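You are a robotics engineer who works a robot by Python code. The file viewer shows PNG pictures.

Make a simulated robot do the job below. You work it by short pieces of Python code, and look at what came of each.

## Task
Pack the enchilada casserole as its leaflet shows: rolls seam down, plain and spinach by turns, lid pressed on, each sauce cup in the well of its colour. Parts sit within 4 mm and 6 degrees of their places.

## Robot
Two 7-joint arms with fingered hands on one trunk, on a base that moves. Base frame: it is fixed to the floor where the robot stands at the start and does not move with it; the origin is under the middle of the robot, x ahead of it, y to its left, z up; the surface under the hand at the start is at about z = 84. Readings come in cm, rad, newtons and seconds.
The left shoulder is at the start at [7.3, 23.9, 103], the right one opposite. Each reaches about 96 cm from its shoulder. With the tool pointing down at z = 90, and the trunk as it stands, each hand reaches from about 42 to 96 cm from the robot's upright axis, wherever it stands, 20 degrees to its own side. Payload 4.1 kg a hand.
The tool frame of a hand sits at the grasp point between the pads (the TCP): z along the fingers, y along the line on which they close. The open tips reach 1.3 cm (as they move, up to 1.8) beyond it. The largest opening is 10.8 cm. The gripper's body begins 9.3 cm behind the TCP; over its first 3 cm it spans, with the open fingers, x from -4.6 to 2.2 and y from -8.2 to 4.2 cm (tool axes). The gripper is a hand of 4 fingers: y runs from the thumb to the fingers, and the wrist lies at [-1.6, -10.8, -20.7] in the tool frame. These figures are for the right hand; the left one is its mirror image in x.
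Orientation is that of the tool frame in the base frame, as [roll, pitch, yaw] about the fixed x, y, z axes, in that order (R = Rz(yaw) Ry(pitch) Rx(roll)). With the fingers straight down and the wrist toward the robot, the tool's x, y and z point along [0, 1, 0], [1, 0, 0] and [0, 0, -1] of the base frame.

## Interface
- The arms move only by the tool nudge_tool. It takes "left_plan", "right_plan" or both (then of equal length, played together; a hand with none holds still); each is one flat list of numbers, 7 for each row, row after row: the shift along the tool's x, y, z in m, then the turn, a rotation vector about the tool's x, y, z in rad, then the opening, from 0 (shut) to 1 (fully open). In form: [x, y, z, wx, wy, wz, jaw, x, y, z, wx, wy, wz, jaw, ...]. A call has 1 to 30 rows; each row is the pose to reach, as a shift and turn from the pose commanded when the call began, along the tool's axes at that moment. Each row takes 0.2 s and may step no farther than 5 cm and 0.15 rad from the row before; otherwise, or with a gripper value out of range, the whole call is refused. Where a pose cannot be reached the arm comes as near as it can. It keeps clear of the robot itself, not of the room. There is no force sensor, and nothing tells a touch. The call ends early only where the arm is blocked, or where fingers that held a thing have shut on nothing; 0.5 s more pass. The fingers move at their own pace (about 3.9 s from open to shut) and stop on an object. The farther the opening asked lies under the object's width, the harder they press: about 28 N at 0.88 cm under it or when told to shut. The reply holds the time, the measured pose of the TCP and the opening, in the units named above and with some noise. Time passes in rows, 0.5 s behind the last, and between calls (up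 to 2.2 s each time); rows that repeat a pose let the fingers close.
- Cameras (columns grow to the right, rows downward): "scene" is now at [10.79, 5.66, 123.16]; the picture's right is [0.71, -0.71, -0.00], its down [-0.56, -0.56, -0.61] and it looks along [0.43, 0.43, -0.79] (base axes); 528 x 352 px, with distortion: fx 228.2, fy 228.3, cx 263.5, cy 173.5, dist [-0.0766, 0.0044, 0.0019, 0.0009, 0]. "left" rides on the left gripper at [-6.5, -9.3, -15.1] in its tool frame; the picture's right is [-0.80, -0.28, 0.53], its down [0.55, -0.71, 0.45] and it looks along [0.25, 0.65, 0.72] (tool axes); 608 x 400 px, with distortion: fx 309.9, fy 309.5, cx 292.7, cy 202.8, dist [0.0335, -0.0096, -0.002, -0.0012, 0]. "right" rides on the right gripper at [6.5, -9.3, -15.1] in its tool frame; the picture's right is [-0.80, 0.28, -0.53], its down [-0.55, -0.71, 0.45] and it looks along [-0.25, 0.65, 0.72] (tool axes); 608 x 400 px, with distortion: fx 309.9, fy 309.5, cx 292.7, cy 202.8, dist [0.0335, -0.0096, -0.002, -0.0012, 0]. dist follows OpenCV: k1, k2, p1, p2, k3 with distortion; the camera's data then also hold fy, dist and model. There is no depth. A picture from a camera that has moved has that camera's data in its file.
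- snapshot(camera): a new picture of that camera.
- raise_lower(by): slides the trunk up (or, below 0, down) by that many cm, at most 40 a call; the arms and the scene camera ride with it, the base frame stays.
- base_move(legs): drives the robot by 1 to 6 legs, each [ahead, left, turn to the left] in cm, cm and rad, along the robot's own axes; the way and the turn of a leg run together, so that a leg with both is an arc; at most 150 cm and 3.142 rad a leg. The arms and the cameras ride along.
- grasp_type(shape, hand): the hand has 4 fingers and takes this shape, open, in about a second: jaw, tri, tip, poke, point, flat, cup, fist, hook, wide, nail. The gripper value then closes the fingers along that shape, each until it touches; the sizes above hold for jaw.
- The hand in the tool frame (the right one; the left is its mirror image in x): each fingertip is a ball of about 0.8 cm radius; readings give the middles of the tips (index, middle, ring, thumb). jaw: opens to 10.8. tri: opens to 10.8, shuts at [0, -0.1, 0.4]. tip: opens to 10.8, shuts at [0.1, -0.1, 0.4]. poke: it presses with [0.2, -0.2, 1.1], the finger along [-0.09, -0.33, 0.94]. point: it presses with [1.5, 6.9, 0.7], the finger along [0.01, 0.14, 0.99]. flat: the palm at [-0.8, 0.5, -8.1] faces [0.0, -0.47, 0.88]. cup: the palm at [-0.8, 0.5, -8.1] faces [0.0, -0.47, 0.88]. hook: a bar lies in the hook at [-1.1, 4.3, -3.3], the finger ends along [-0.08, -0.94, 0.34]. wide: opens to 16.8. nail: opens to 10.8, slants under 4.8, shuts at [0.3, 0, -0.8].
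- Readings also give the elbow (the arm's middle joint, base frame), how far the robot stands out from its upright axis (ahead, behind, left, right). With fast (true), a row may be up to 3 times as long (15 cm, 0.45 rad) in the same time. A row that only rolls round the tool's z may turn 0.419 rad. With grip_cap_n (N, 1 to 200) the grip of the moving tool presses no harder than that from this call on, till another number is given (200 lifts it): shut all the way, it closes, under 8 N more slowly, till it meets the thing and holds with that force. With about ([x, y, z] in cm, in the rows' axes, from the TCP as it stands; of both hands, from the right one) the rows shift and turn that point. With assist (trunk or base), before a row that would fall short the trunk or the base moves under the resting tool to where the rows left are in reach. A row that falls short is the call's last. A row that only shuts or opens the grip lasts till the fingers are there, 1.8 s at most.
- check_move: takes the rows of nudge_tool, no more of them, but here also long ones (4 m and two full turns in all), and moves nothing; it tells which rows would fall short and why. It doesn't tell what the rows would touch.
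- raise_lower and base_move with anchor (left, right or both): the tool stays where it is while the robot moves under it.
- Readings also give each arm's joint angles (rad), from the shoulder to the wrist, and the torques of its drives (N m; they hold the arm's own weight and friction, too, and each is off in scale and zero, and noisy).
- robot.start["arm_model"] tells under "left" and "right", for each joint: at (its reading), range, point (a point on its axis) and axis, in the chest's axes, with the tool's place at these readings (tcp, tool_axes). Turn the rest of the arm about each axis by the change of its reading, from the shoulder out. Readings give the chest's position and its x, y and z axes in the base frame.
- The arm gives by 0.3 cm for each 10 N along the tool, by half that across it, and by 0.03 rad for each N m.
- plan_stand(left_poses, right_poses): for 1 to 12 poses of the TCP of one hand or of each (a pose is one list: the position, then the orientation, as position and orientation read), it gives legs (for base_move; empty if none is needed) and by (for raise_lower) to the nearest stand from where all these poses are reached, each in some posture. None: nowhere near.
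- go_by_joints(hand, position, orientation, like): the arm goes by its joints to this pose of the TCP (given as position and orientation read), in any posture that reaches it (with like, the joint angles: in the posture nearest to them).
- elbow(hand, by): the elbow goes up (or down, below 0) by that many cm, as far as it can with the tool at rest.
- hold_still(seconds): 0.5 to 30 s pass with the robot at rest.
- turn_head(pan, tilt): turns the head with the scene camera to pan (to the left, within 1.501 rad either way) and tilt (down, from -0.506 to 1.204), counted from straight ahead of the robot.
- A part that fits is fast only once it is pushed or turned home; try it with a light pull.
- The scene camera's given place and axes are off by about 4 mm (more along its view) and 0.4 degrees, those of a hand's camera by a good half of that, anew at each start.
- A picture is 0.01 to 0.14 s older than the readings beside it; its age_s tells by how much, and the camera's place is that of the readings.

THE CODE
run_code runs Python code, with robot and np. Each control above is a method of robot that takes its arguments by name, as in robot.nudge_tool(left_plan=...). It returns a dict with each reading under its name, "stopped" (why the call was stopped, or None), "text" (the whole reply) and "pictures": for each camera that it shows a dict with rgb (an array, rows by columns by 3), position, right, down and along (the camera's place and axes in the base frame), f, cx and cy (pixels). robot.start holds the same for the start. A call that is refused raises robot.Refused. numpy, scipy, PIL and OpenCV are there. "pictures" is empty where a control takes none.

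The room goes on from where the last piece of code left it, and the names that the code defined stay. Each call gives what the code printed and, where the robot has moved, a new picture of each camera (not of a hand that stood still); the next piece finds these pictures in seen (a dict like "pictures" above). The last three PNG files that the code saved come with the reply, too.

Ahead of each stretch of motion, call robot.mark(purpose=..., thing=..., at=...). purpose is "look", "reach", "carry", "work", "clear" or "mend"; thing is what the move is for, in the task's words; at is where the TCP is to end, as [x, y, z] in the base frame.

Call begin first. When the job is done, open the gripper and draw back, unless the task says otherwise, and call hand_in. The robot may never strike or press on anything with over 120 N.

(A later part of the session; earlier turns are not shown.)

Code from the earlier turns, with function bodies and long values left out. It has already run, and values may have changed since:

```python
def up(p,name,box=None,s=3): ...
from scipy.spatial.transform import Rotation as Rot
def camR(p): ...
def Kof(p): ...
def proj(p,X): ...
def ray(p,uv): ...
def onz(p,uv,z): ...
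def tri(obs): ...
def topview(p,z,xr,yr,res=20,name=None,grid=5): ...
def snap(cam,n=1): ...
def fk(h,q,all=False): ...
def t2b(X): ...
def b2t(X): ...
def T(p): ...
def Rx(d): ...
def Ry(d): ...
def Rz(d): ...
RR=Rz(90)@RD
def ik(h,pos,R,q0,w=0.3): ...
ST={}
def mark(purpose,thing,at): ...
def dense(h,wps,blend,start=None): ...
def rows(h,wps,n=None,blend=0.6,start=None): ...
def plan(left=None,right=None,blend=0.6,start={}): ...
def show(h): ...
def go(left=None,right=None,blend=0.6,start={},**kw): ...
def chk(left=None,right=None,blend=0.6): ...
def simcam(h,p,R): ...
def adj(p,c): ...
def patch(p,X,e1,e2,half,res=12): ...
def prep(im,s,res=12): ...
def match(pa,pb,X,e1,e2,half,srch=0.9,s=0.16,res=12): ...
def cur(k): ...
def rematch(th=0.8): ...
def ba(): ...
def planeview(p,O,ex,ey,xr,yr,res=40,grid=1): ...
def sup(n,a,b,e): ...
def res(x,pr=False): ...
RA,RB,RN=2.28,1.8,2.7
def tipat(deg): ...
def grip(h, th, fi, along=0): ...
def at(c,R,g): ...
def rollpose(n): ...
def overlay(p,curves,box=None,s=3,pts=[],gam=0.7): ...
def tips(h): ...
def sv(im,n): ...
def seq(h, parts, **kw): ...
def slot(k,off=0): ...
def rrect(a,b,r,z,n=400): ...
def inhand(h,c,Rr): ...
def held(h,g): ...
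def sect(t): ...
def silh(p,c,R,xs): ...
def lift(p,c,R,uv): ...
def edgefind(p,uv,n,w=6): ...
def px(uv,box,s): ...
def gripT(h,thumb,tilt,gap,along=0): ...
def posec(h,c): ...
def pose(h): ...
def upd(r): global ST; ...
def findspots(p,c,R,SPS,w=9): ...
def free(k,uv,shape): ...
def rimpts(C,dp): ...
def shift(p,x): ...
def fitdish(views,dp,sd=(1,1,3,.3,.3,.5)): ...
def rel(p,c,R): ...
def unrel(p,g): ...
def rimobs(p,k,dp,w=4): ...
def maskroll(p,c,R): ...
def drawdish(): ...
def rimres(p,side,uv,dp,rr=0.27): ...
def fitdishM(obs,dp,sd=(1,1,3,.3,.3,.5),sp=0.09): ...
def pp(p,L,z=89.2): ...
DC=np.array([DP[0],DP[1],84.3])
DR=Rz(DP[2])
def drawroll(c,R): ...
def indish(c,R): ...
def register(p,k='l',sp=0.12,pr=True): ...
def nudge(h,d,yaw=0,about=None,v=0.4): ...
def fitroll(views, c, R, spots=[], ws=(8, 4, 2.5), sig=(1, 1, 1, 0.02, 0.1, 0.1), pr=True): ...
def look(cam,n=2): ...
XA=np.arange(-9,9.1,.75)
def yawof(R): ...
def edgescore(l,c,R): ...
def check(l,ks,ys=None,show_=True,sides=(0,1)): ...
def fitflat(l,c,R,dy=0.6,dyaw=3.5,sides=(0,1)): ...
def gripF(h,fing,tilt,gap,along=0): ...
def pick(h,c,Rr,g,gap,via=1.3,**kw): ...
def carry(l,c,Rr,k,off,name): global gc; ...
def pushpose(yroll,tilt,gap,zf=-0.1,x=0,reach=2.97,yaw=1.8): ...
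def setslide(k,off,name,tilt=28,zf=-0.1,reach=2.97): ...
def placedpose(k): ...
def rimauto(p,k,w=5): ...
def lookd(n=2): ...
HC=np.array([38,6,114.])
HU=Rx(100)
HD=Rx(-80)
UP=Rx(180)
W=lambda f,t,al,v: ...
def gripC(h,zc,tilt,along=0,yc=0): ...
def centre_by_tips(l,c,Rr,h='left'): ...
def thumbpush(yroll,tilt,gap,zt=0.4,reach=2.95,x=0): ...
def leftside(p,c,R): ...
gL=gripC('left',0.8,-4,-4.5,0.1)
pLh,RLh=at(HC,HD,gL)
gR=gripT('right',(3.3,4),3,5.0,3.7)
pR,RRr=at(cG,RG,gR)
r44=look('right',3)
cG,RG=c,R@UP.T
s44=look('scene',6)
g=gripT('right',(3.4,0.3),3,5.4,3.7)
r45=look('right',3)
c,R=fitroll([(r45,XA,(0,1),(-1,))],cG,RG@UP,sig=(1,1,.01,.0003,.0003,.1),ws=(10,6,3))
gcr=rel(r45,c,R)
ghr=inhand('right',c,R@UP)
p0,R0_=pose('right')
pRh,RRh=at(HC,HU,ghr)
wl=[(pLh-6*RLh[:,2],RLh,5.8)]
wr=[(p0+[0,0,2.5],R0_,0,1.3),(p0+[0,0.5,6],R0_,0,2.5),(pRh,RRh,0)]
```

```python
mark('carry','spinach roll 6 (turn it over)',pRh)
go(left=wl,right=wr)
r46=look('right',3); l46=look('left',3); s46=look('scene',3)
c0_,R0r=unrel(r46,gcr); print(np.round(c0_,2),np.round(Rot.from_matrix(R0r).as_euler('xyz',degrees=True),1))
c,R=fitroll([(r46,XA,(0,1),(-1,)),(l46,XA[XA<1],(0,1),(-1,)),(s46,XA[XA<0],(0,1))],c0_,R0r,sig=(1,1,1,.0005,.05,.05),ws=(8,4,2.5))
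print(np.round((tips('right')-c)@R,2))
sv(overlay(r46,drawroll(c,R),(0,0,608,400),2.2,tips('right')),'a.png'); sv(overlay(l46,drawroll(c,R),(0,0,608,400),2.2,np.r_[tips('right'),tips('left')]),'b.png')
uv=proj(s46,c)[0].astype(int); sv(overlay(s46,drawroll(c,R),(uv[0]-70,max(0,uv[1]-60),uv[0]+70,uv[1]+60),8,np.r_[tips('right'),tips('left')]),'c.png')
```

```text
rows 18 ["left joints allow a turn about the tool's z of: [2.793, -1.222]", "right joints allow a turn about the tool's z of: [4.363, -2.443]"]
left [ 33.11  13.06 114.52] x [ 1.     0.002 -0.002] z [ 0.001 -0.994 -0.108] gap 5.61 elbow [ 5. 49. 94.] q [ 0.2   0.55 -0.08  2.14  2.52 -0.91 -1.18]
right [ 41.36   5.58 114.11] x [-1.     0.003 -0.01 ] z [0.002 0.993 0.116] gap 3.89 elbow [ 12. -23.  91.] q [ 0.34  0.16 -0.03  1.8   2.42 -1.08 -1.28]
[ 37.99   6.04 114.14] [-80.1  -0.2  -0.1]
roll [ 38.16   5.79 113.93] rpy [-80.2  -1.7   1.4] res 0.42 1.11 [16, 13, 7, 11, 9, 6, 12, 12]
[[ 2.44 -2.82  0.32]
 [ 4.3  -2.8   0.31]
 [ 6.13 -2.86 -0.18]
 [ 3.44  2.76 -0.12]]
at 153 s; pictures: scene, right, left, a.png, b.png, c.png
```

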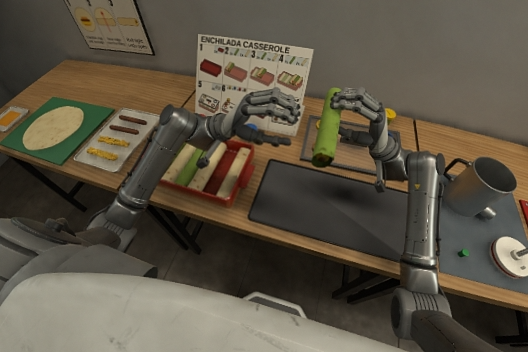

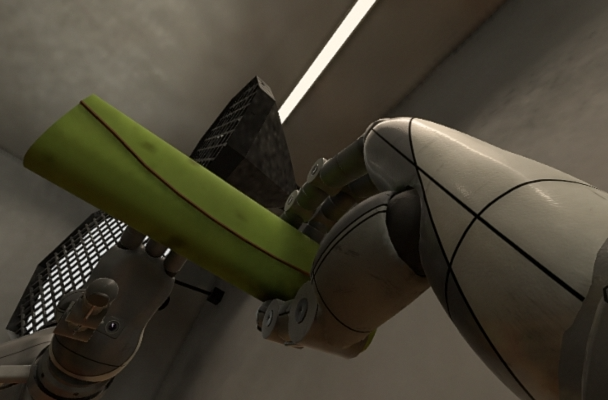

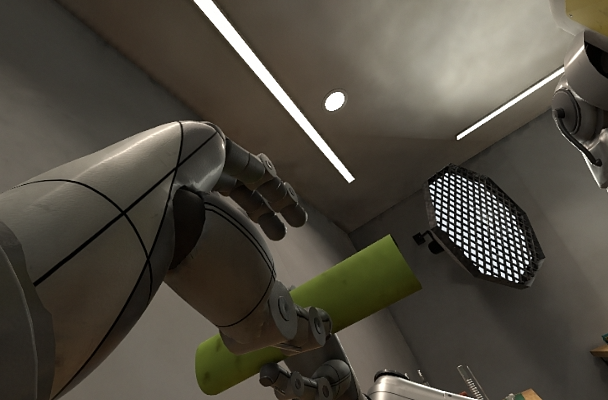

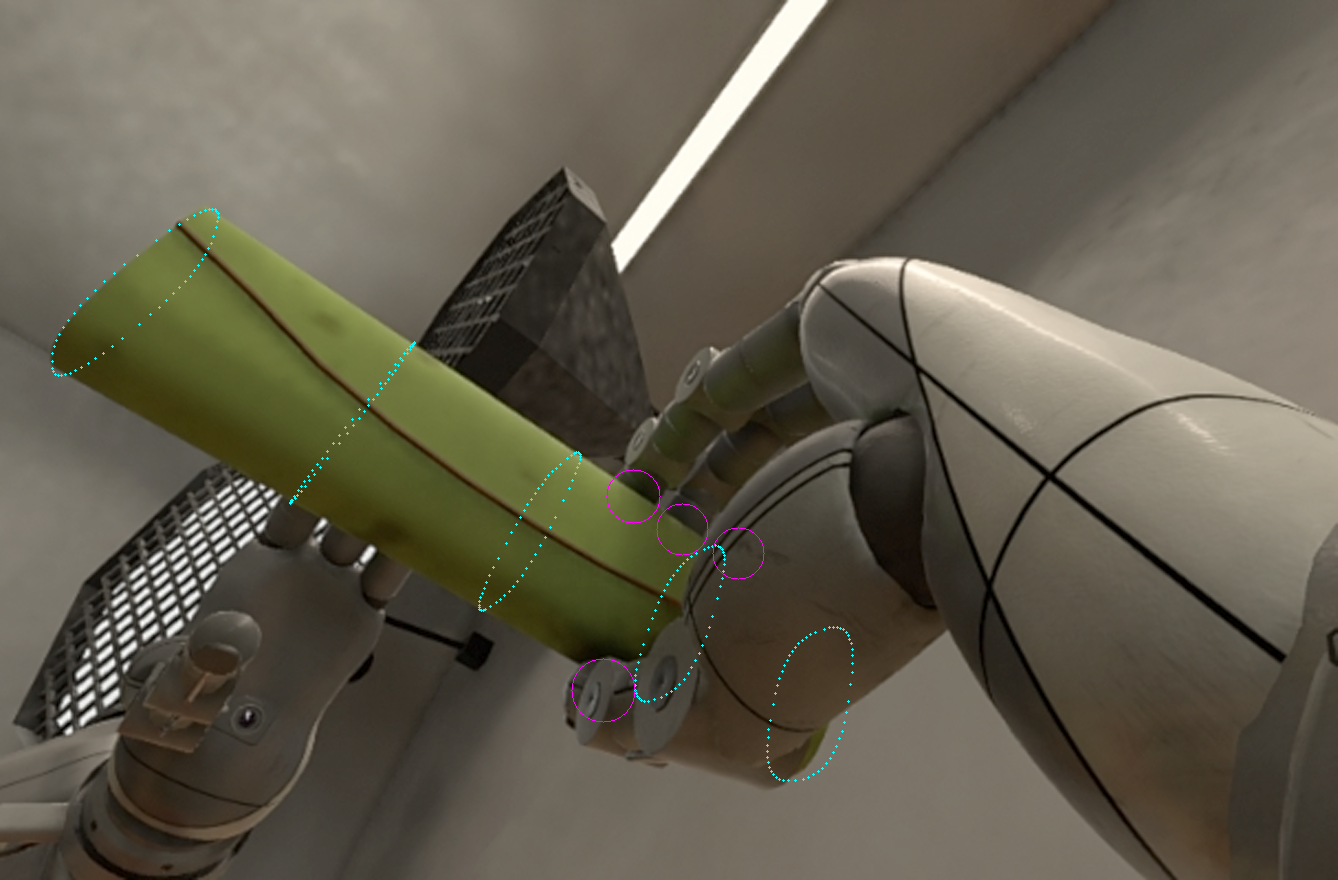

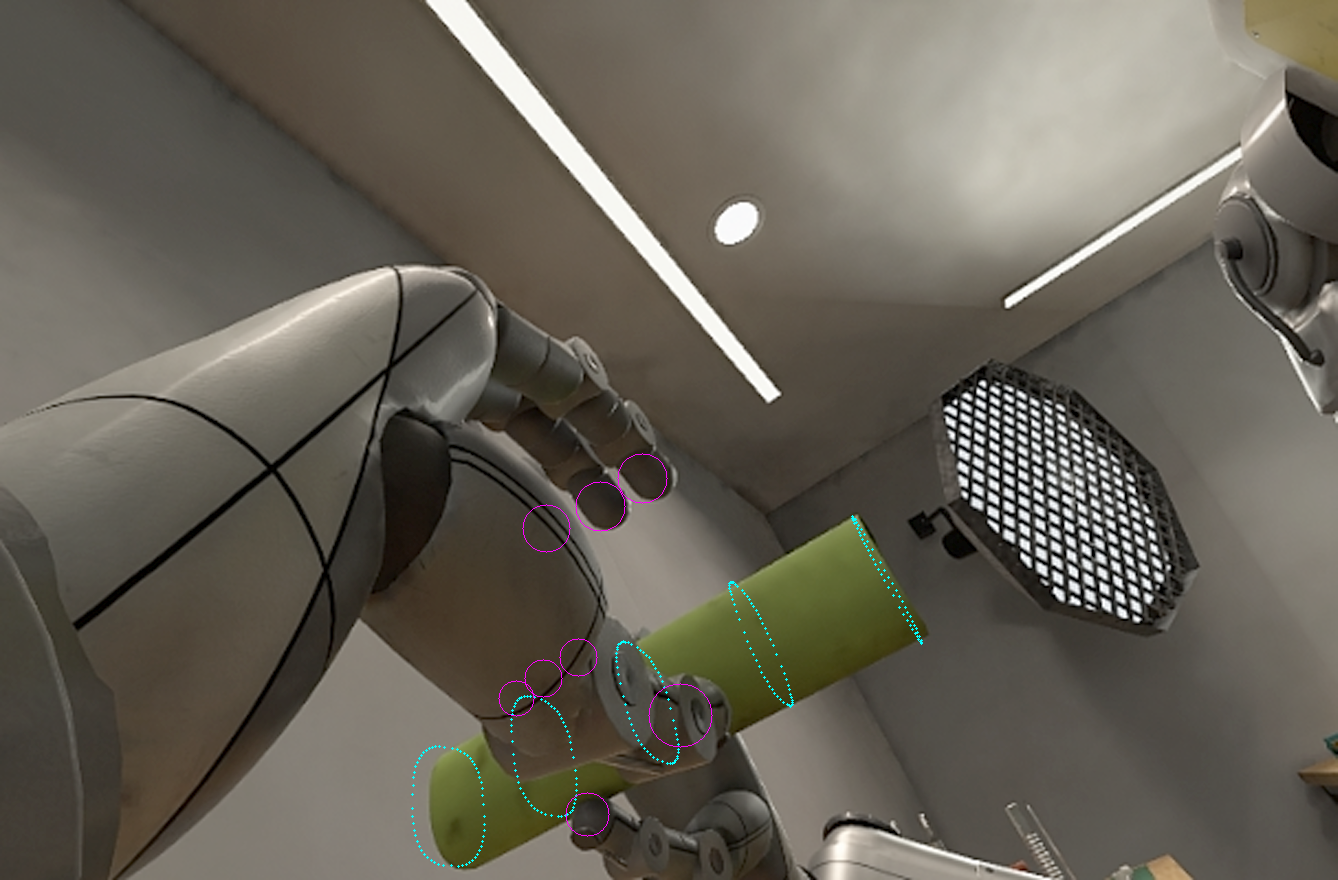

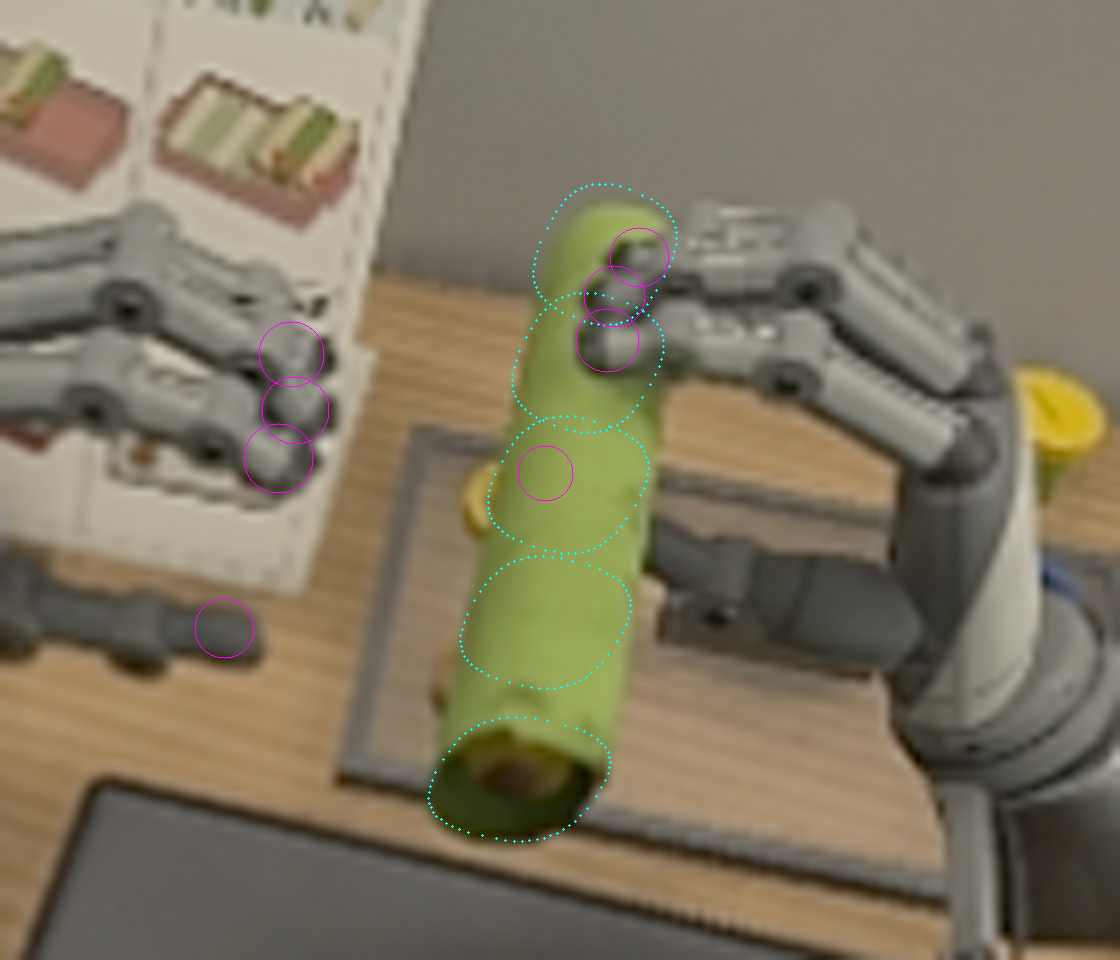

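```python
for vw in ([(r46,XA,(0,1),(-1,)),(l46,XA,(0,1),(-1,1)),(s46,XA[XA<0],(0,1)),(s46,XA[XA>0],(1,))],
           [(r46,XA,(0,1),(-1,)),(l46,XA,(0,1),(-1,1)),(s46,XA[XA<0],(0,1)),(s46,XA[XA>0],(0,))],
           [(l46,XA,(0,1),(-1,1)),(s46,XA[XA<0],(0,1))],
           [(r46,XA,(0,1),(-1,)),(s46,XA[XA<0],(0,1))],
           [(r46,XA,(0,1),(-1,)),(l46,XA,(0,1),(-1,1))]):
    c_,R_=fitroll(vw,np.array([37.9,5.8,113.9]),Rz(0.5)@Ry(-1)@Rx(-80),sig=(1,1,1,.0005,.05,.05),ws=(7,4,2.5))
    print('   at grip',np.round(c_-4.5*R_[:,0],2),np.round((tips('right')-c_)@R_,2)[[1,3]].ravel())
```

```text
roll [ 38.14   5.61 113.86] rpy [-80.   -0.8  -0.6] res 0.42 1.29 [16, 14, 7, 12, 17, 5, 6, 12, 12, 12]
   at grip [ 33.64   5.66 113.79] [ 4.28 -2.88  0.66  3.48  2.69  0.19]
roll [ 38.13   5.53 113.86] rpy [-80.   -0.9  -1.4] res 0.5 1.23 [16, 13, 7, 12, 17, 5, 7, 12, 12, 12]
   at grip [ 33.64   5.64 113.79] [ 4.28 -2.85  0.81  3.47  2.72  0.33]
roll [ 37.94   5.48 113.87] rpy [-80.   -1.1  -0.8] res 0.32 1.16 [11, 17, 7, 7, 12, 12]
   at grip [ 33.45   5.54 113.78] [ 4.48 -2.82  0.81  3.66  2.74  0.33]
roll [ 38.13   5.84 113.98] rpy [-80.   -1.3   1. ] res 0.34 1.04 [16, 14, 7, 12, 12]
   at grip [ 33.63   5.76 113.87] [ 4.31 -2.79  0.3   3.48  2.78 -0.15]
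roll [ 38.12   5.57 113.86] rpy [-80.   -0.8  -1.2] res 0.56 1.22 [16, 14, 7, 12, 17, 5, 7]
   at grip [ 33.63   5.66 113.79] [ 4.29 -2.86  0.74  3.49  2.7   0.26]
at 153 s; pictures: none, as the robot has not moved
```

```python
cH=np.array([38.0,5.62,113.87]); RH=Rz(-0.3)@Ry(-1)@Rx(-80)
pg,Rg=at(cH,RH,gripC('left',0.75,-4,-4.5,0.1))
mark('reach','spinach roll 6 (take it from the right hand)',pg)
seq('left',[[(pg-3*Rg[:,2],Rg,5.8,2),(pg,Rg,5.6,1.2)]],blend=0.5)
l47=look('left',3); r47=look('right',3); s47=look('scene',3)
print(np.round((tips('left')-cH)@RH,2))
c,R=fitroll([(r47,XA,(0,1),(-1,)),(l47,XA,(0,1),(-1,1)),(s47,XA[XA<-6],(0,1))],cH,RH,sig=(1,1,1,.0005,.05,.05),ws=(7,4,2.5))
print(np.round((tips('left')-c)@R,2))
sv(overlay(r47,drawroll(c,R),(0,0,608,400),2.2,np.r_[tips('right'),tips('left')]),'a.png'); sv(overlay(l47,drawroll(c,R),(0,0,608,400),2.2,np.r_[tips('right'),tips('left')]),'b.png')
uv=proj(s47,c)[0].astype(int); sv(overlay(s47,drawroll(c,R),(uv[0]-70,max(0,uv[1]-60),uv[0]+70,uv[1]+60),8,np.r_[tips('right'),tips('left')]),'c.png')
```

```text
rows 6 []
left [ 33.12   6.59 114.11] x [ 1.    -0.005  0.02 ] z [-0.003 -0.995 -0.104] gap 5.61 elbow [ 8. 46. 93.] q [ 0.26  0.47 -0.22  2.15  2.41 -0.81 -1.21]
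[[-5.56 -3.53  0.78]
 [-3.86 -3.58  0.76]
 [-2.05 -3.64  1.27]
 [-4.37  3.61  0.52]]
roll [ 38.14   5.52 113.77] rpy [-80.   -0.   -1.4] res 0.45 1.36 [16, 14, 7, 6, 10, 0, 4, 4, 4]
[[-5.76 -3.54  0.76]
 [-4.06 -3.61  0.78]
 [-2.26 -3.69  1.33]
 [-4.47  3.59  0.53]]
at 155 s; pictures: scene, left, a.png, b.png, c.png
```

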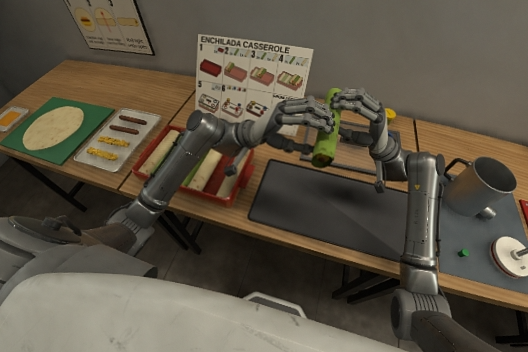

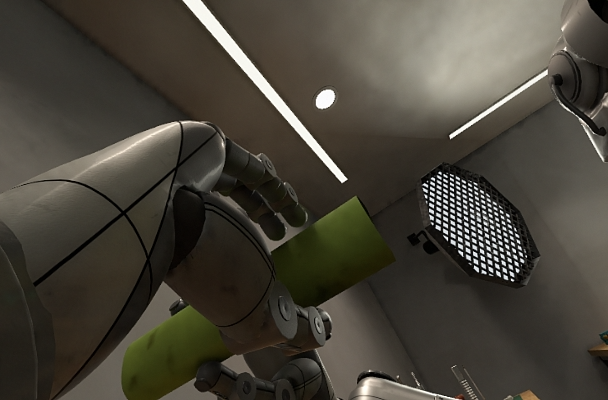

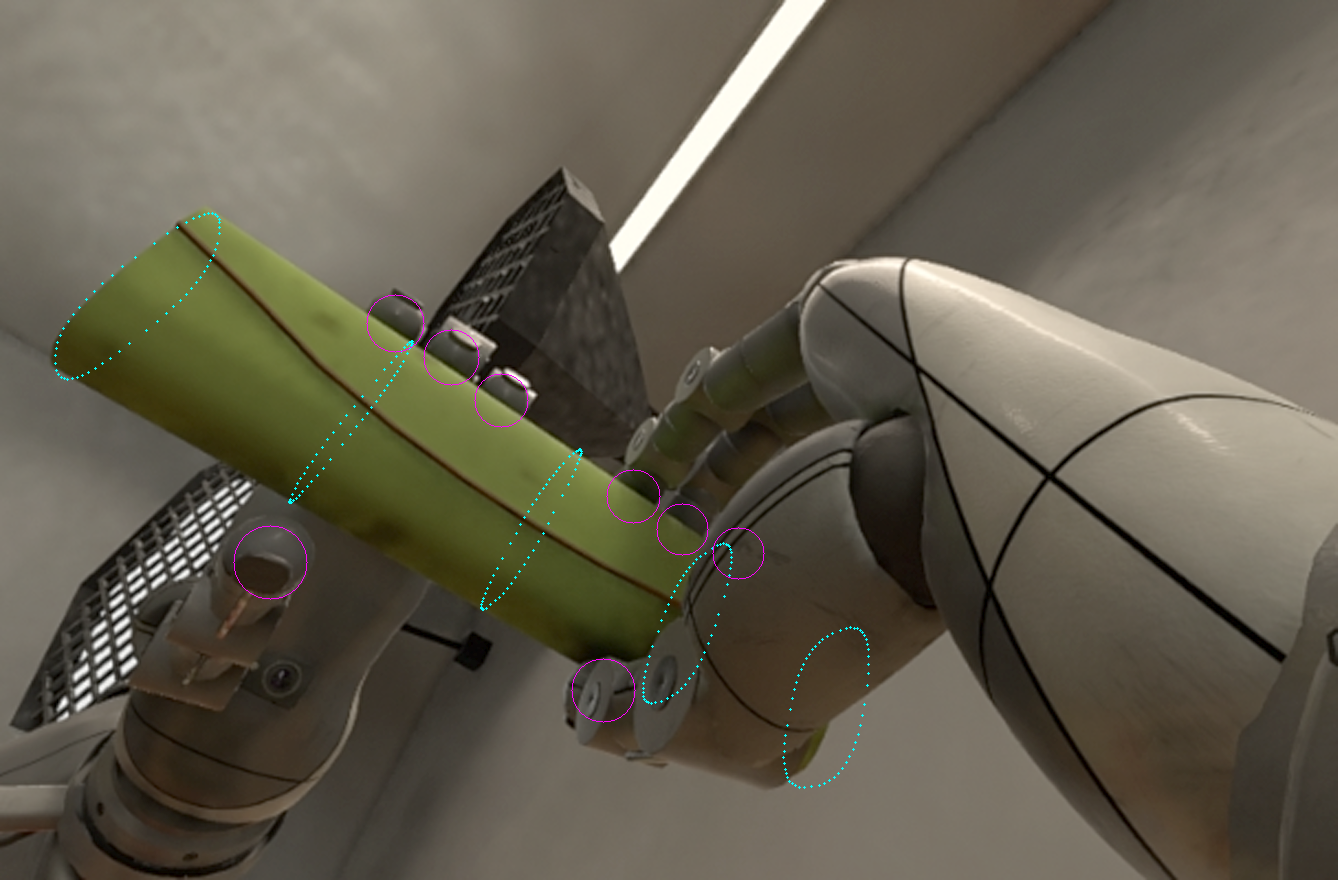

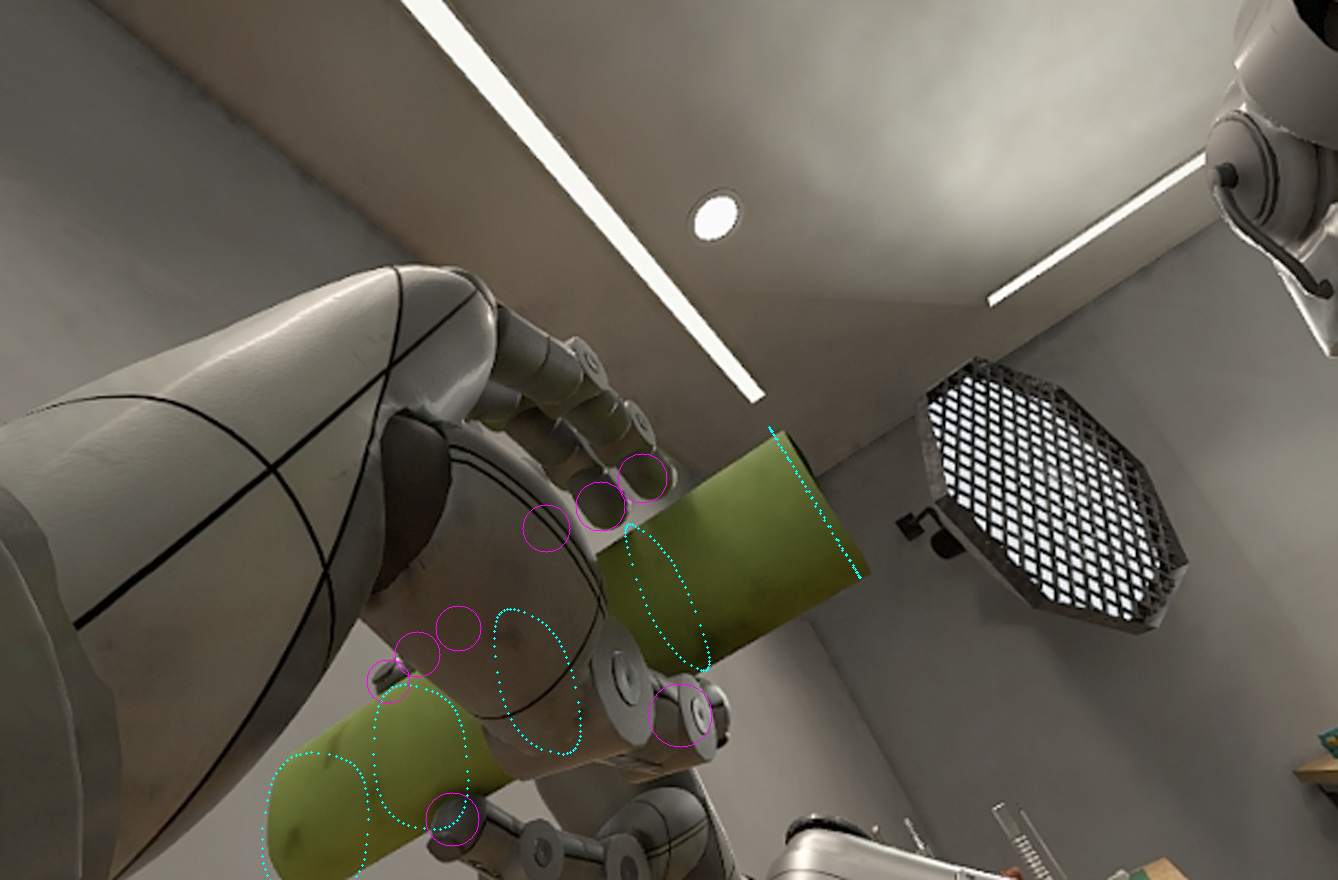

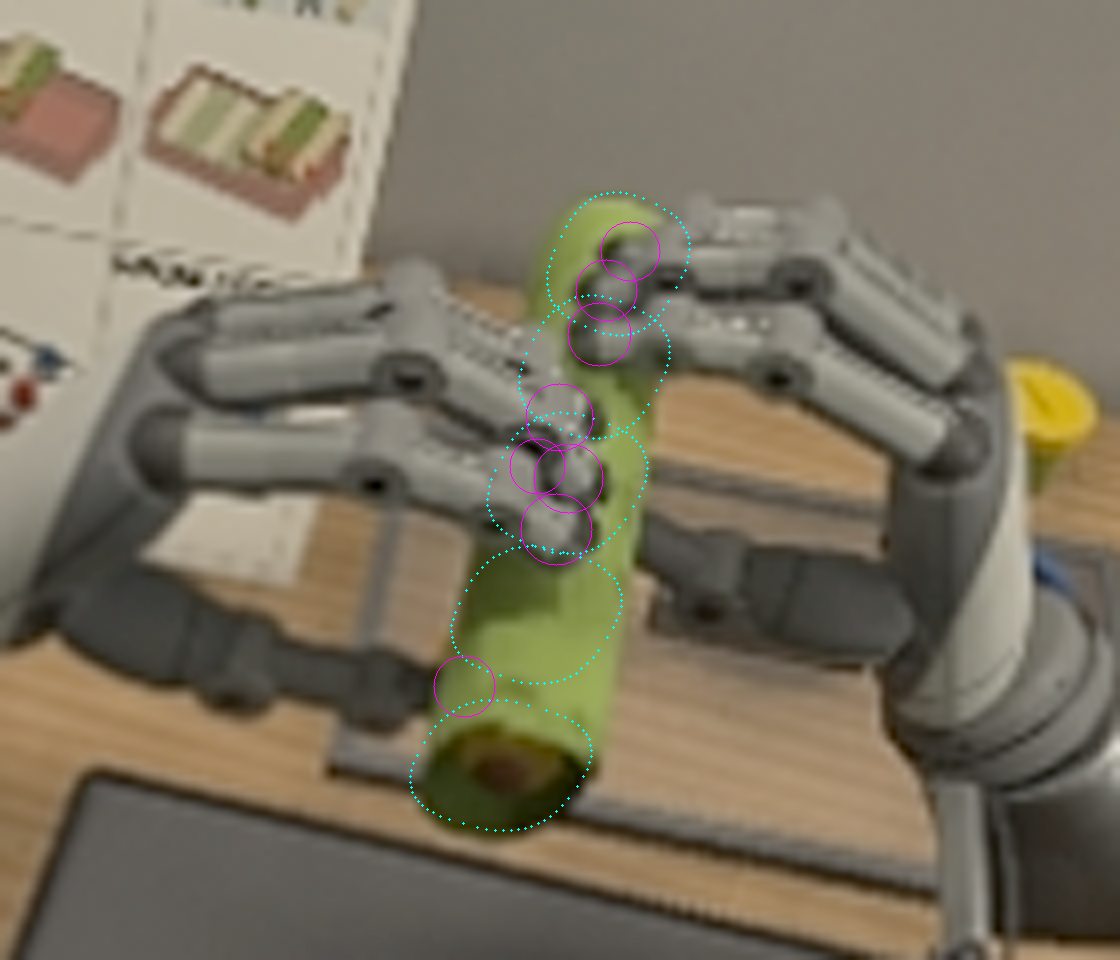

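```python
seq('left',[0],grip_cap_n=18)
l48=look('left',3); r48=look('right',3); s48=look('scene',3)
print(ST['left_fingertips'],ST['right_fingertips'],ST['right_finger_gap'])
c,R=fitroll([(r48,XA,(0,1),(-1,)),(l48,XA,(0,1),(-1,1)),(s48,XA[XA<-6],(0,1))],cH,RH,sig=(1,1,1,.0005,.05,.01),ws=(7,4,2.5))
print(np.round((tips('left')-c)@R,2))
sv(overlay(r48,drawroll(c,R),(0,0,608,400),2.2,np.r_[tips('right'),tips('left')]),'a.png'); sv(overlay(l48,drawroll(c,R),(0,0,608,400),2.2,np.r_[tips('right'),tips('left')]),'b.png')
```

```text
rows 1 []
left [ 33.13   6.61 114.1 ] x [ 1.    -0.005  0.019] z [-0.003 -0.995 -0.102] gap 3.92 elbow [ 8. 46. 94.] q [ 0.26  0.47 -0.22  2.15  2.41 -0.81 -1.21]
[[-0.89, 2.66, 0.38], [0.97, 2.71, 0.34], [2.76, 2.55, 0.12], [0.24, -2.89, 0.25]] [[0.89, 2.71, 0.37], [-0.97, 2.72, 0.41], [-2.82, 2.78, -0.03], [-0.17, -2.94, 0.26]] 3.88
roll [ 38.15   5.47 113.76] rpy [-80.   -0.1  -1.1] res 0.43 1.39 [16, 13, 7, 9, 11, 0, 4, 4, 4]
[[-5.91 -2.66  0.91]
 [-4.05 -2.73  0.98]
 [-2.26 -2.58  1.21]
 [-4.7   2.87  0.68]]
at 157 s; pictures: scene, left, a.png, b.png
```

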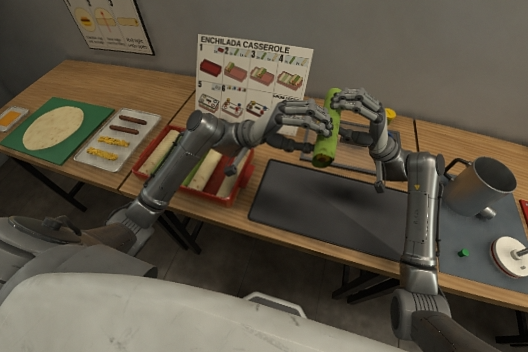

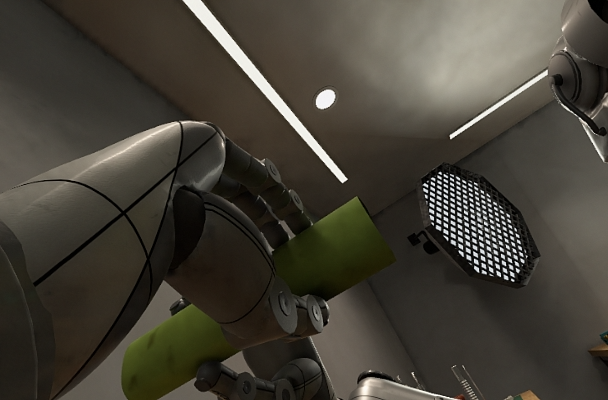

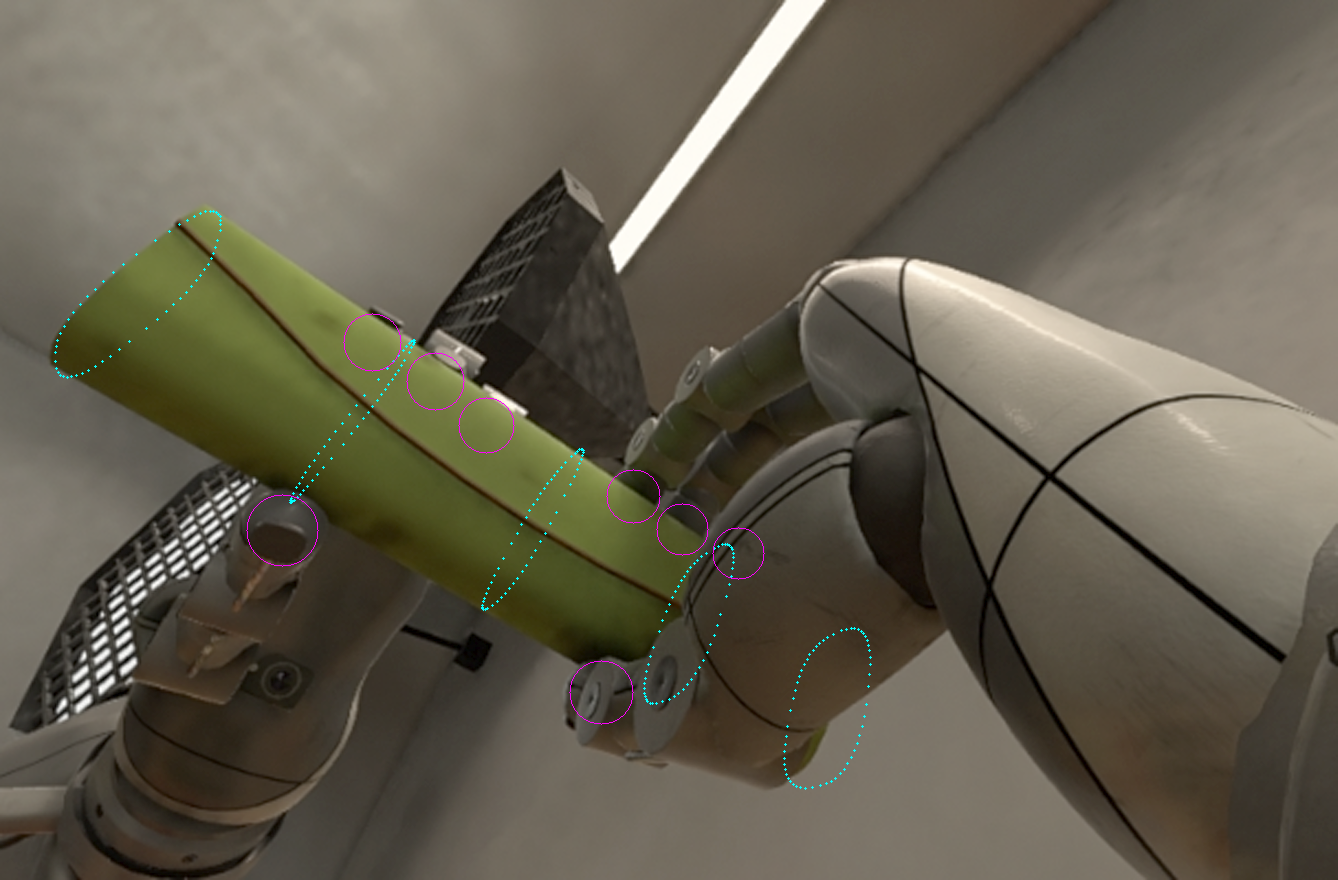

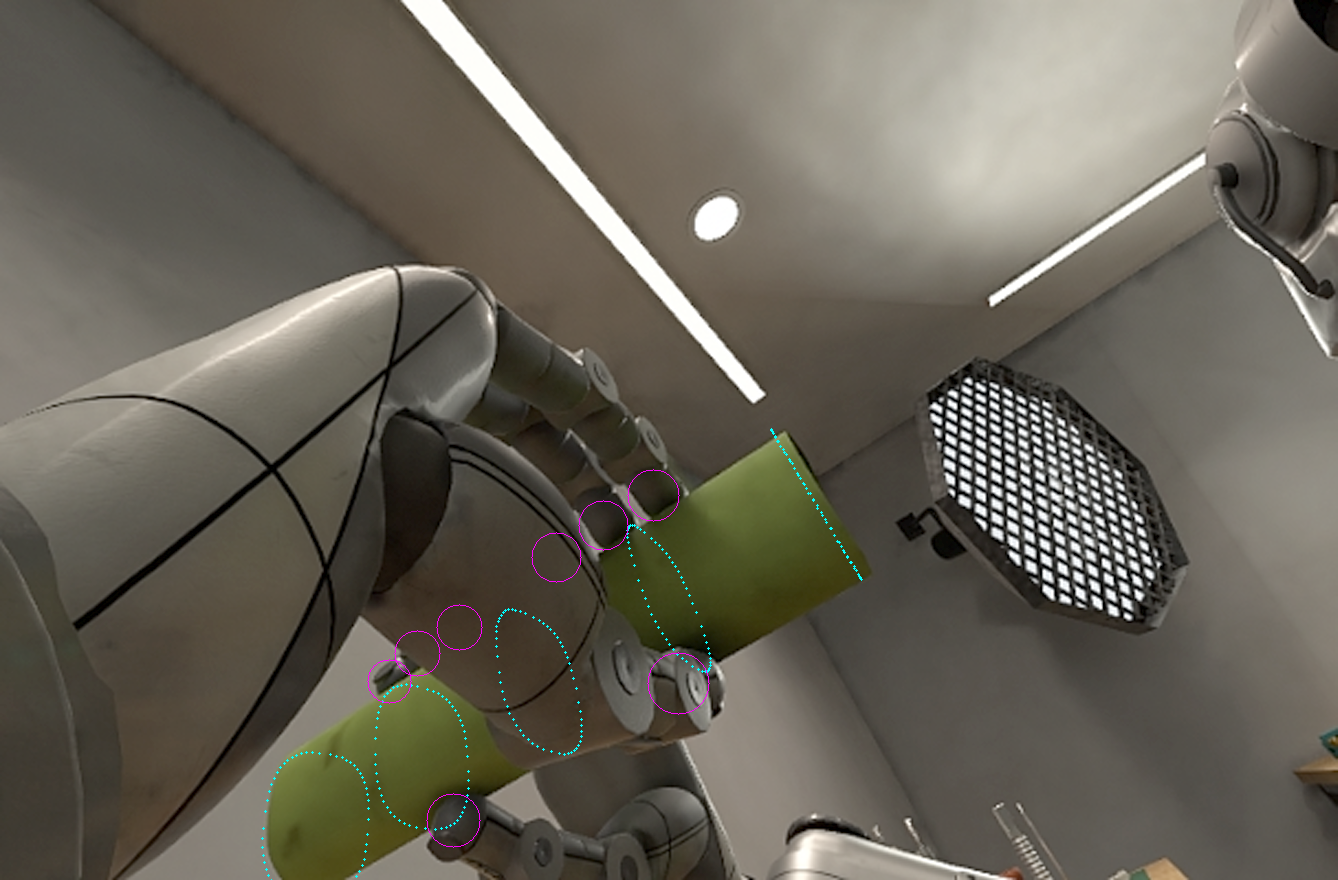

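```python
cH2=np.array([37.95,5.55,113.8]); RH2=Rz(-0.5)@Ry(-0.5)@Rx(-80); gc=rel(l48,cH2,RH2)
p0,R0_=pose('right')
mark('clear','spinach roll 6',p0-4*R0_[:,2])
seq('right',[5.4,[(p0-4*R0_[:,2],R0_,5.4,2)]])
l49=look('left',3); r49=look('right',3); s49=look('scene',3)
print(ST['left_fingertips'],ST['left_finger_gap'])
c,R=unrel(l49,gc)
c,R=fitroll([(r49,XA,(0,1),(-1,)),(l49,XA,(0,1),(-1,1)),(s49,XA[(XA<-6)|(XA>2)],(0,1))],c,R,sig=(1,1,1,.0005,.05,.05),ws=(9,5,2.5))
print(np.round((tips('left')-c)@R,2))
sv(overlay(r49,drawroll(c,R),(0,0,608,400),2.2,np.r_[tips('right'),tips('left')]),'a.png'); sv(overlay(l49,drawroll(c,R),(0,0,608,400),2.2,np.r_[tips('right'),tips('left')]),'b.png')
```

```text
rows 5 []
right [ 41.3    1.43 113.47] x [-1.    -0.    -0.006] z [-0.001  0.993  0.12 ] gap 5.39 elbow [ 10. -25.  91.] q [ 0.31  0.2   0.03  1.8   2.46 -1.14 -1.25]
[[-0.78, 2.74, 0.4], [0.97, 2.71, 0.34], [2.8, 2.52, 0.09], [0.18, -2.96, 0.3]] 3.87
roll [ 37.87   5.39 113.69] rpy [-79.9   1.   -0.8] res 0.57 1.11 [17, 19, 0, 9, 12, 7, 3, 14, 14]
[[-5.63 -2.69  0.95]
 [-3.88 -2.71  1.03]
 [-2.05 -2.57  1.29]
 [-4.48  2.97  0.67]]
at 160 s; pictures: scene, right, a.png, b.png
```

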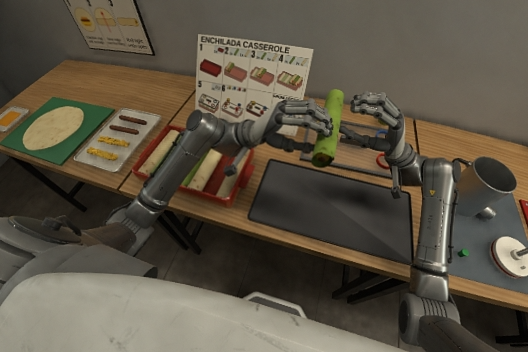

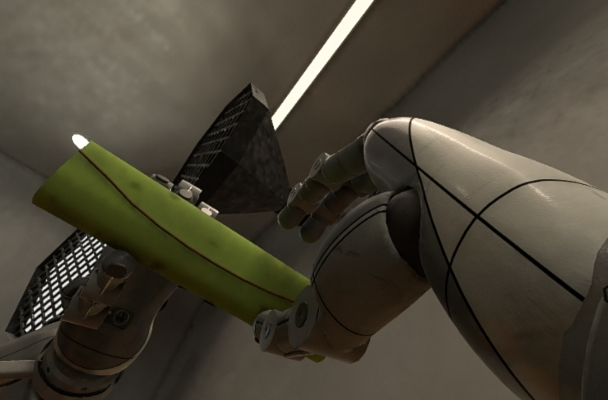

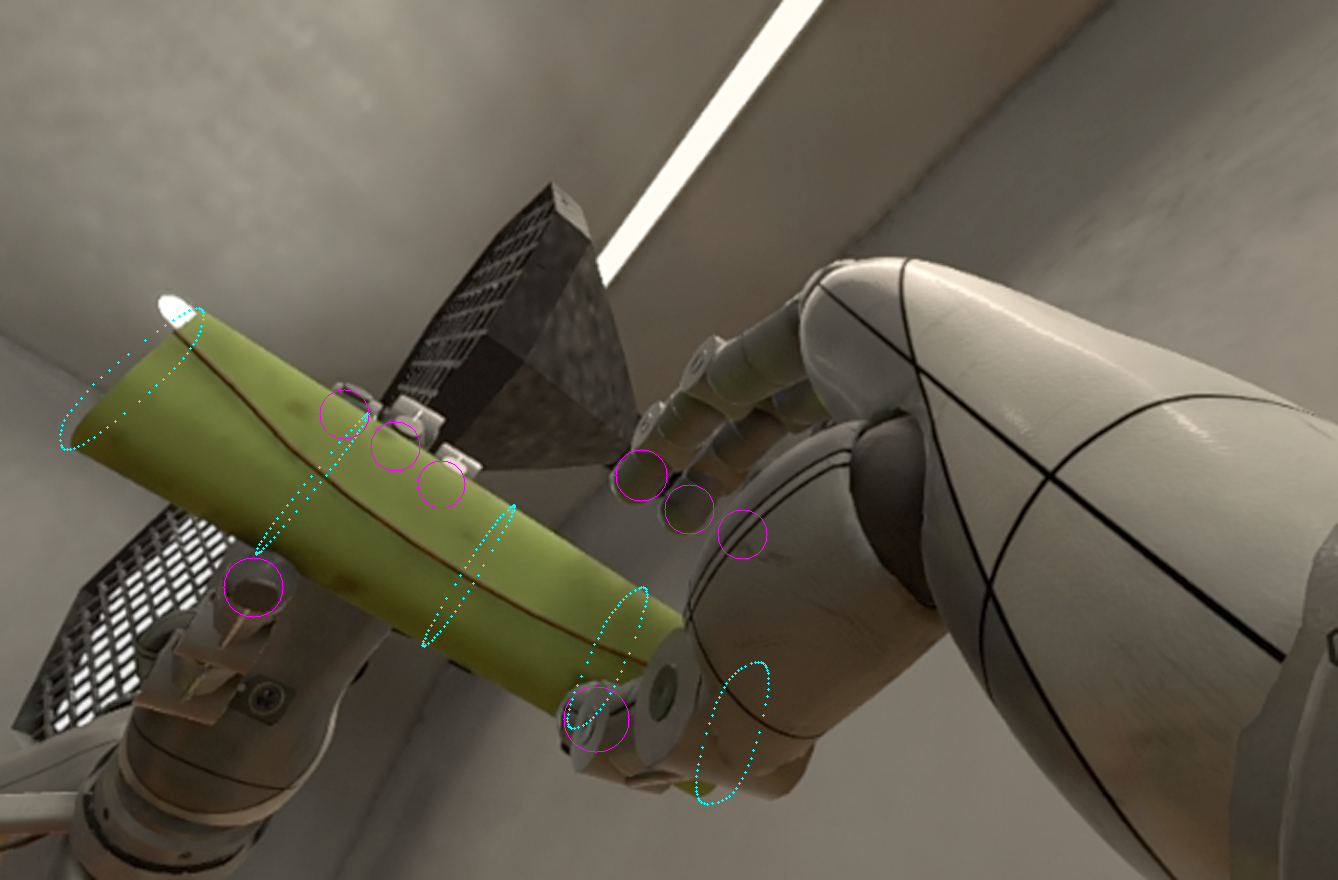

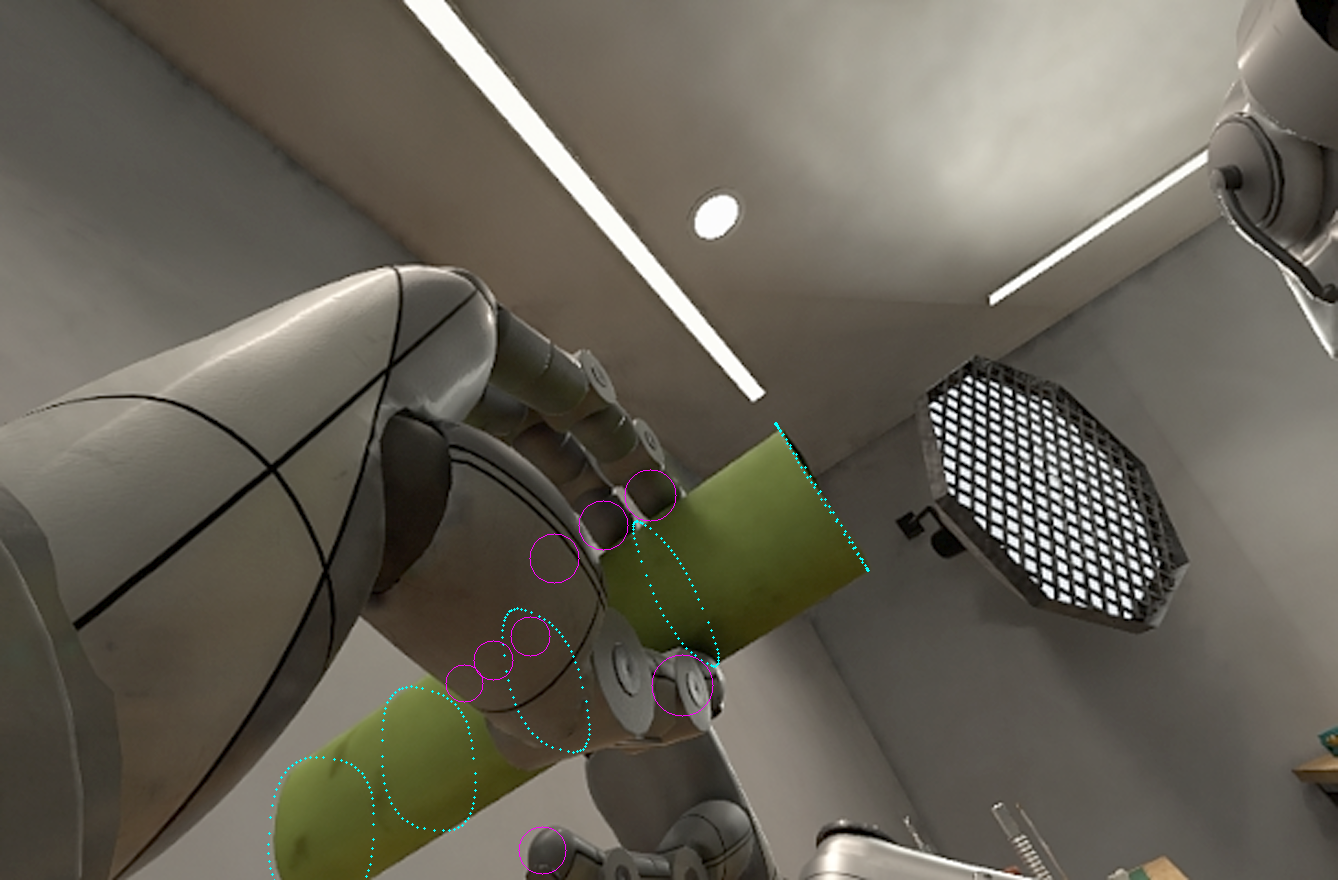

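```python
gc=rel(l49,c,R); gh=inhand('left',c,R)
def slot6(th,x=-0.05,y=-9.33,z=0,yaw=0):
    Rr=DR@Rz(yaw)@Ry(th); corner=DC+DR@(np.array([x,y,z])+Rz(yaw)@np.array([9.75,0,0]))
    return corner-Rr@np.array([9.75,0,-RB]),Rr
p,Rh=at(*slot6(7),gh); print(p)
mark('carry','spinach roll 6',p)
go(left=[(p+[0,-3,13],Rh,0),(p+[0,0,6.3],Rh,0,3)],right=[((40,-8,112),Rx(50)@RR,5.6),((41,-22,105),Rx(12)@RR,6.5)])
l50=lookd(3); r50=look('right',6); s50=look('scene',4); print(ST['left_fingertips'])
c,R=unrel(l50,gc); indish(c,R)
sv(overlay(l50,drawroll(c,R)+drawdish(),(0,0,608,400),2.6,tips('left')),'a.png')
uv=proj(r50,c)[0].astype(int); sv(overlay(r50,drawroll(c,R)+drawdish(),(uv[0]-80,max(0,uv[1]-60),uv[0]+70,uv[1]+80),8),'b.png')
sv(overlay(s50,drawroll(c,R)+drawdish(),(120,100,270,220),8),'c.png')
```

```text
[33.47614596 34.38470695 89.11788549]
STOPPED stopped in row 13 (left hand): the held thing left the tool; the commanded pose is now the measured one
rows 15 ["left joints allow a turn about the tool's z of: [2.793, -0.873]", "right joints allow a turn about the tool's z of: [3.142, -2.618]", 'stopped in row 13 (left hand): the held thing left the tool; the commanded pose is now the measured one']
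left [33.38 32.07 99.95] x [ 0.993 -0.055 -0.1  ] z [-0.104 -0.083 -0.991] gap 1.11 elbow [ 10.  65. 118.] q [ 0.53  1.28 -0.48  2.18  1.98 -1.24 -0.75]
right [ 40.75 -18.46 106.62] x [-1.    -0.001 -0.008] z [ 0.007  0.377 -0.926] gap 6.2 elbow [ 12. -49. 111.] q [ 0.48  1.05 -0.14  2.    2.06 -1.34 -0.81]
reg [ 0.04  0.13 -0.11] [ 0.0008 -0.0001  0.    ] {'far': (7, -0.0), 'near': (24, 0.04), 'right': (4, 0.18)}
[[-0.75, 1.31, 0.49], [0.96, 1.52, 0.58], [2.69, 1.63, 0.01], [0.05, -1.45, 0.32]]
in dish [  0.46 -11.5   13.68] rpy [-0.7  6.7 -0. ]
at 164 s; pictures: scene, right, left, a.png, b.png, c.png
```

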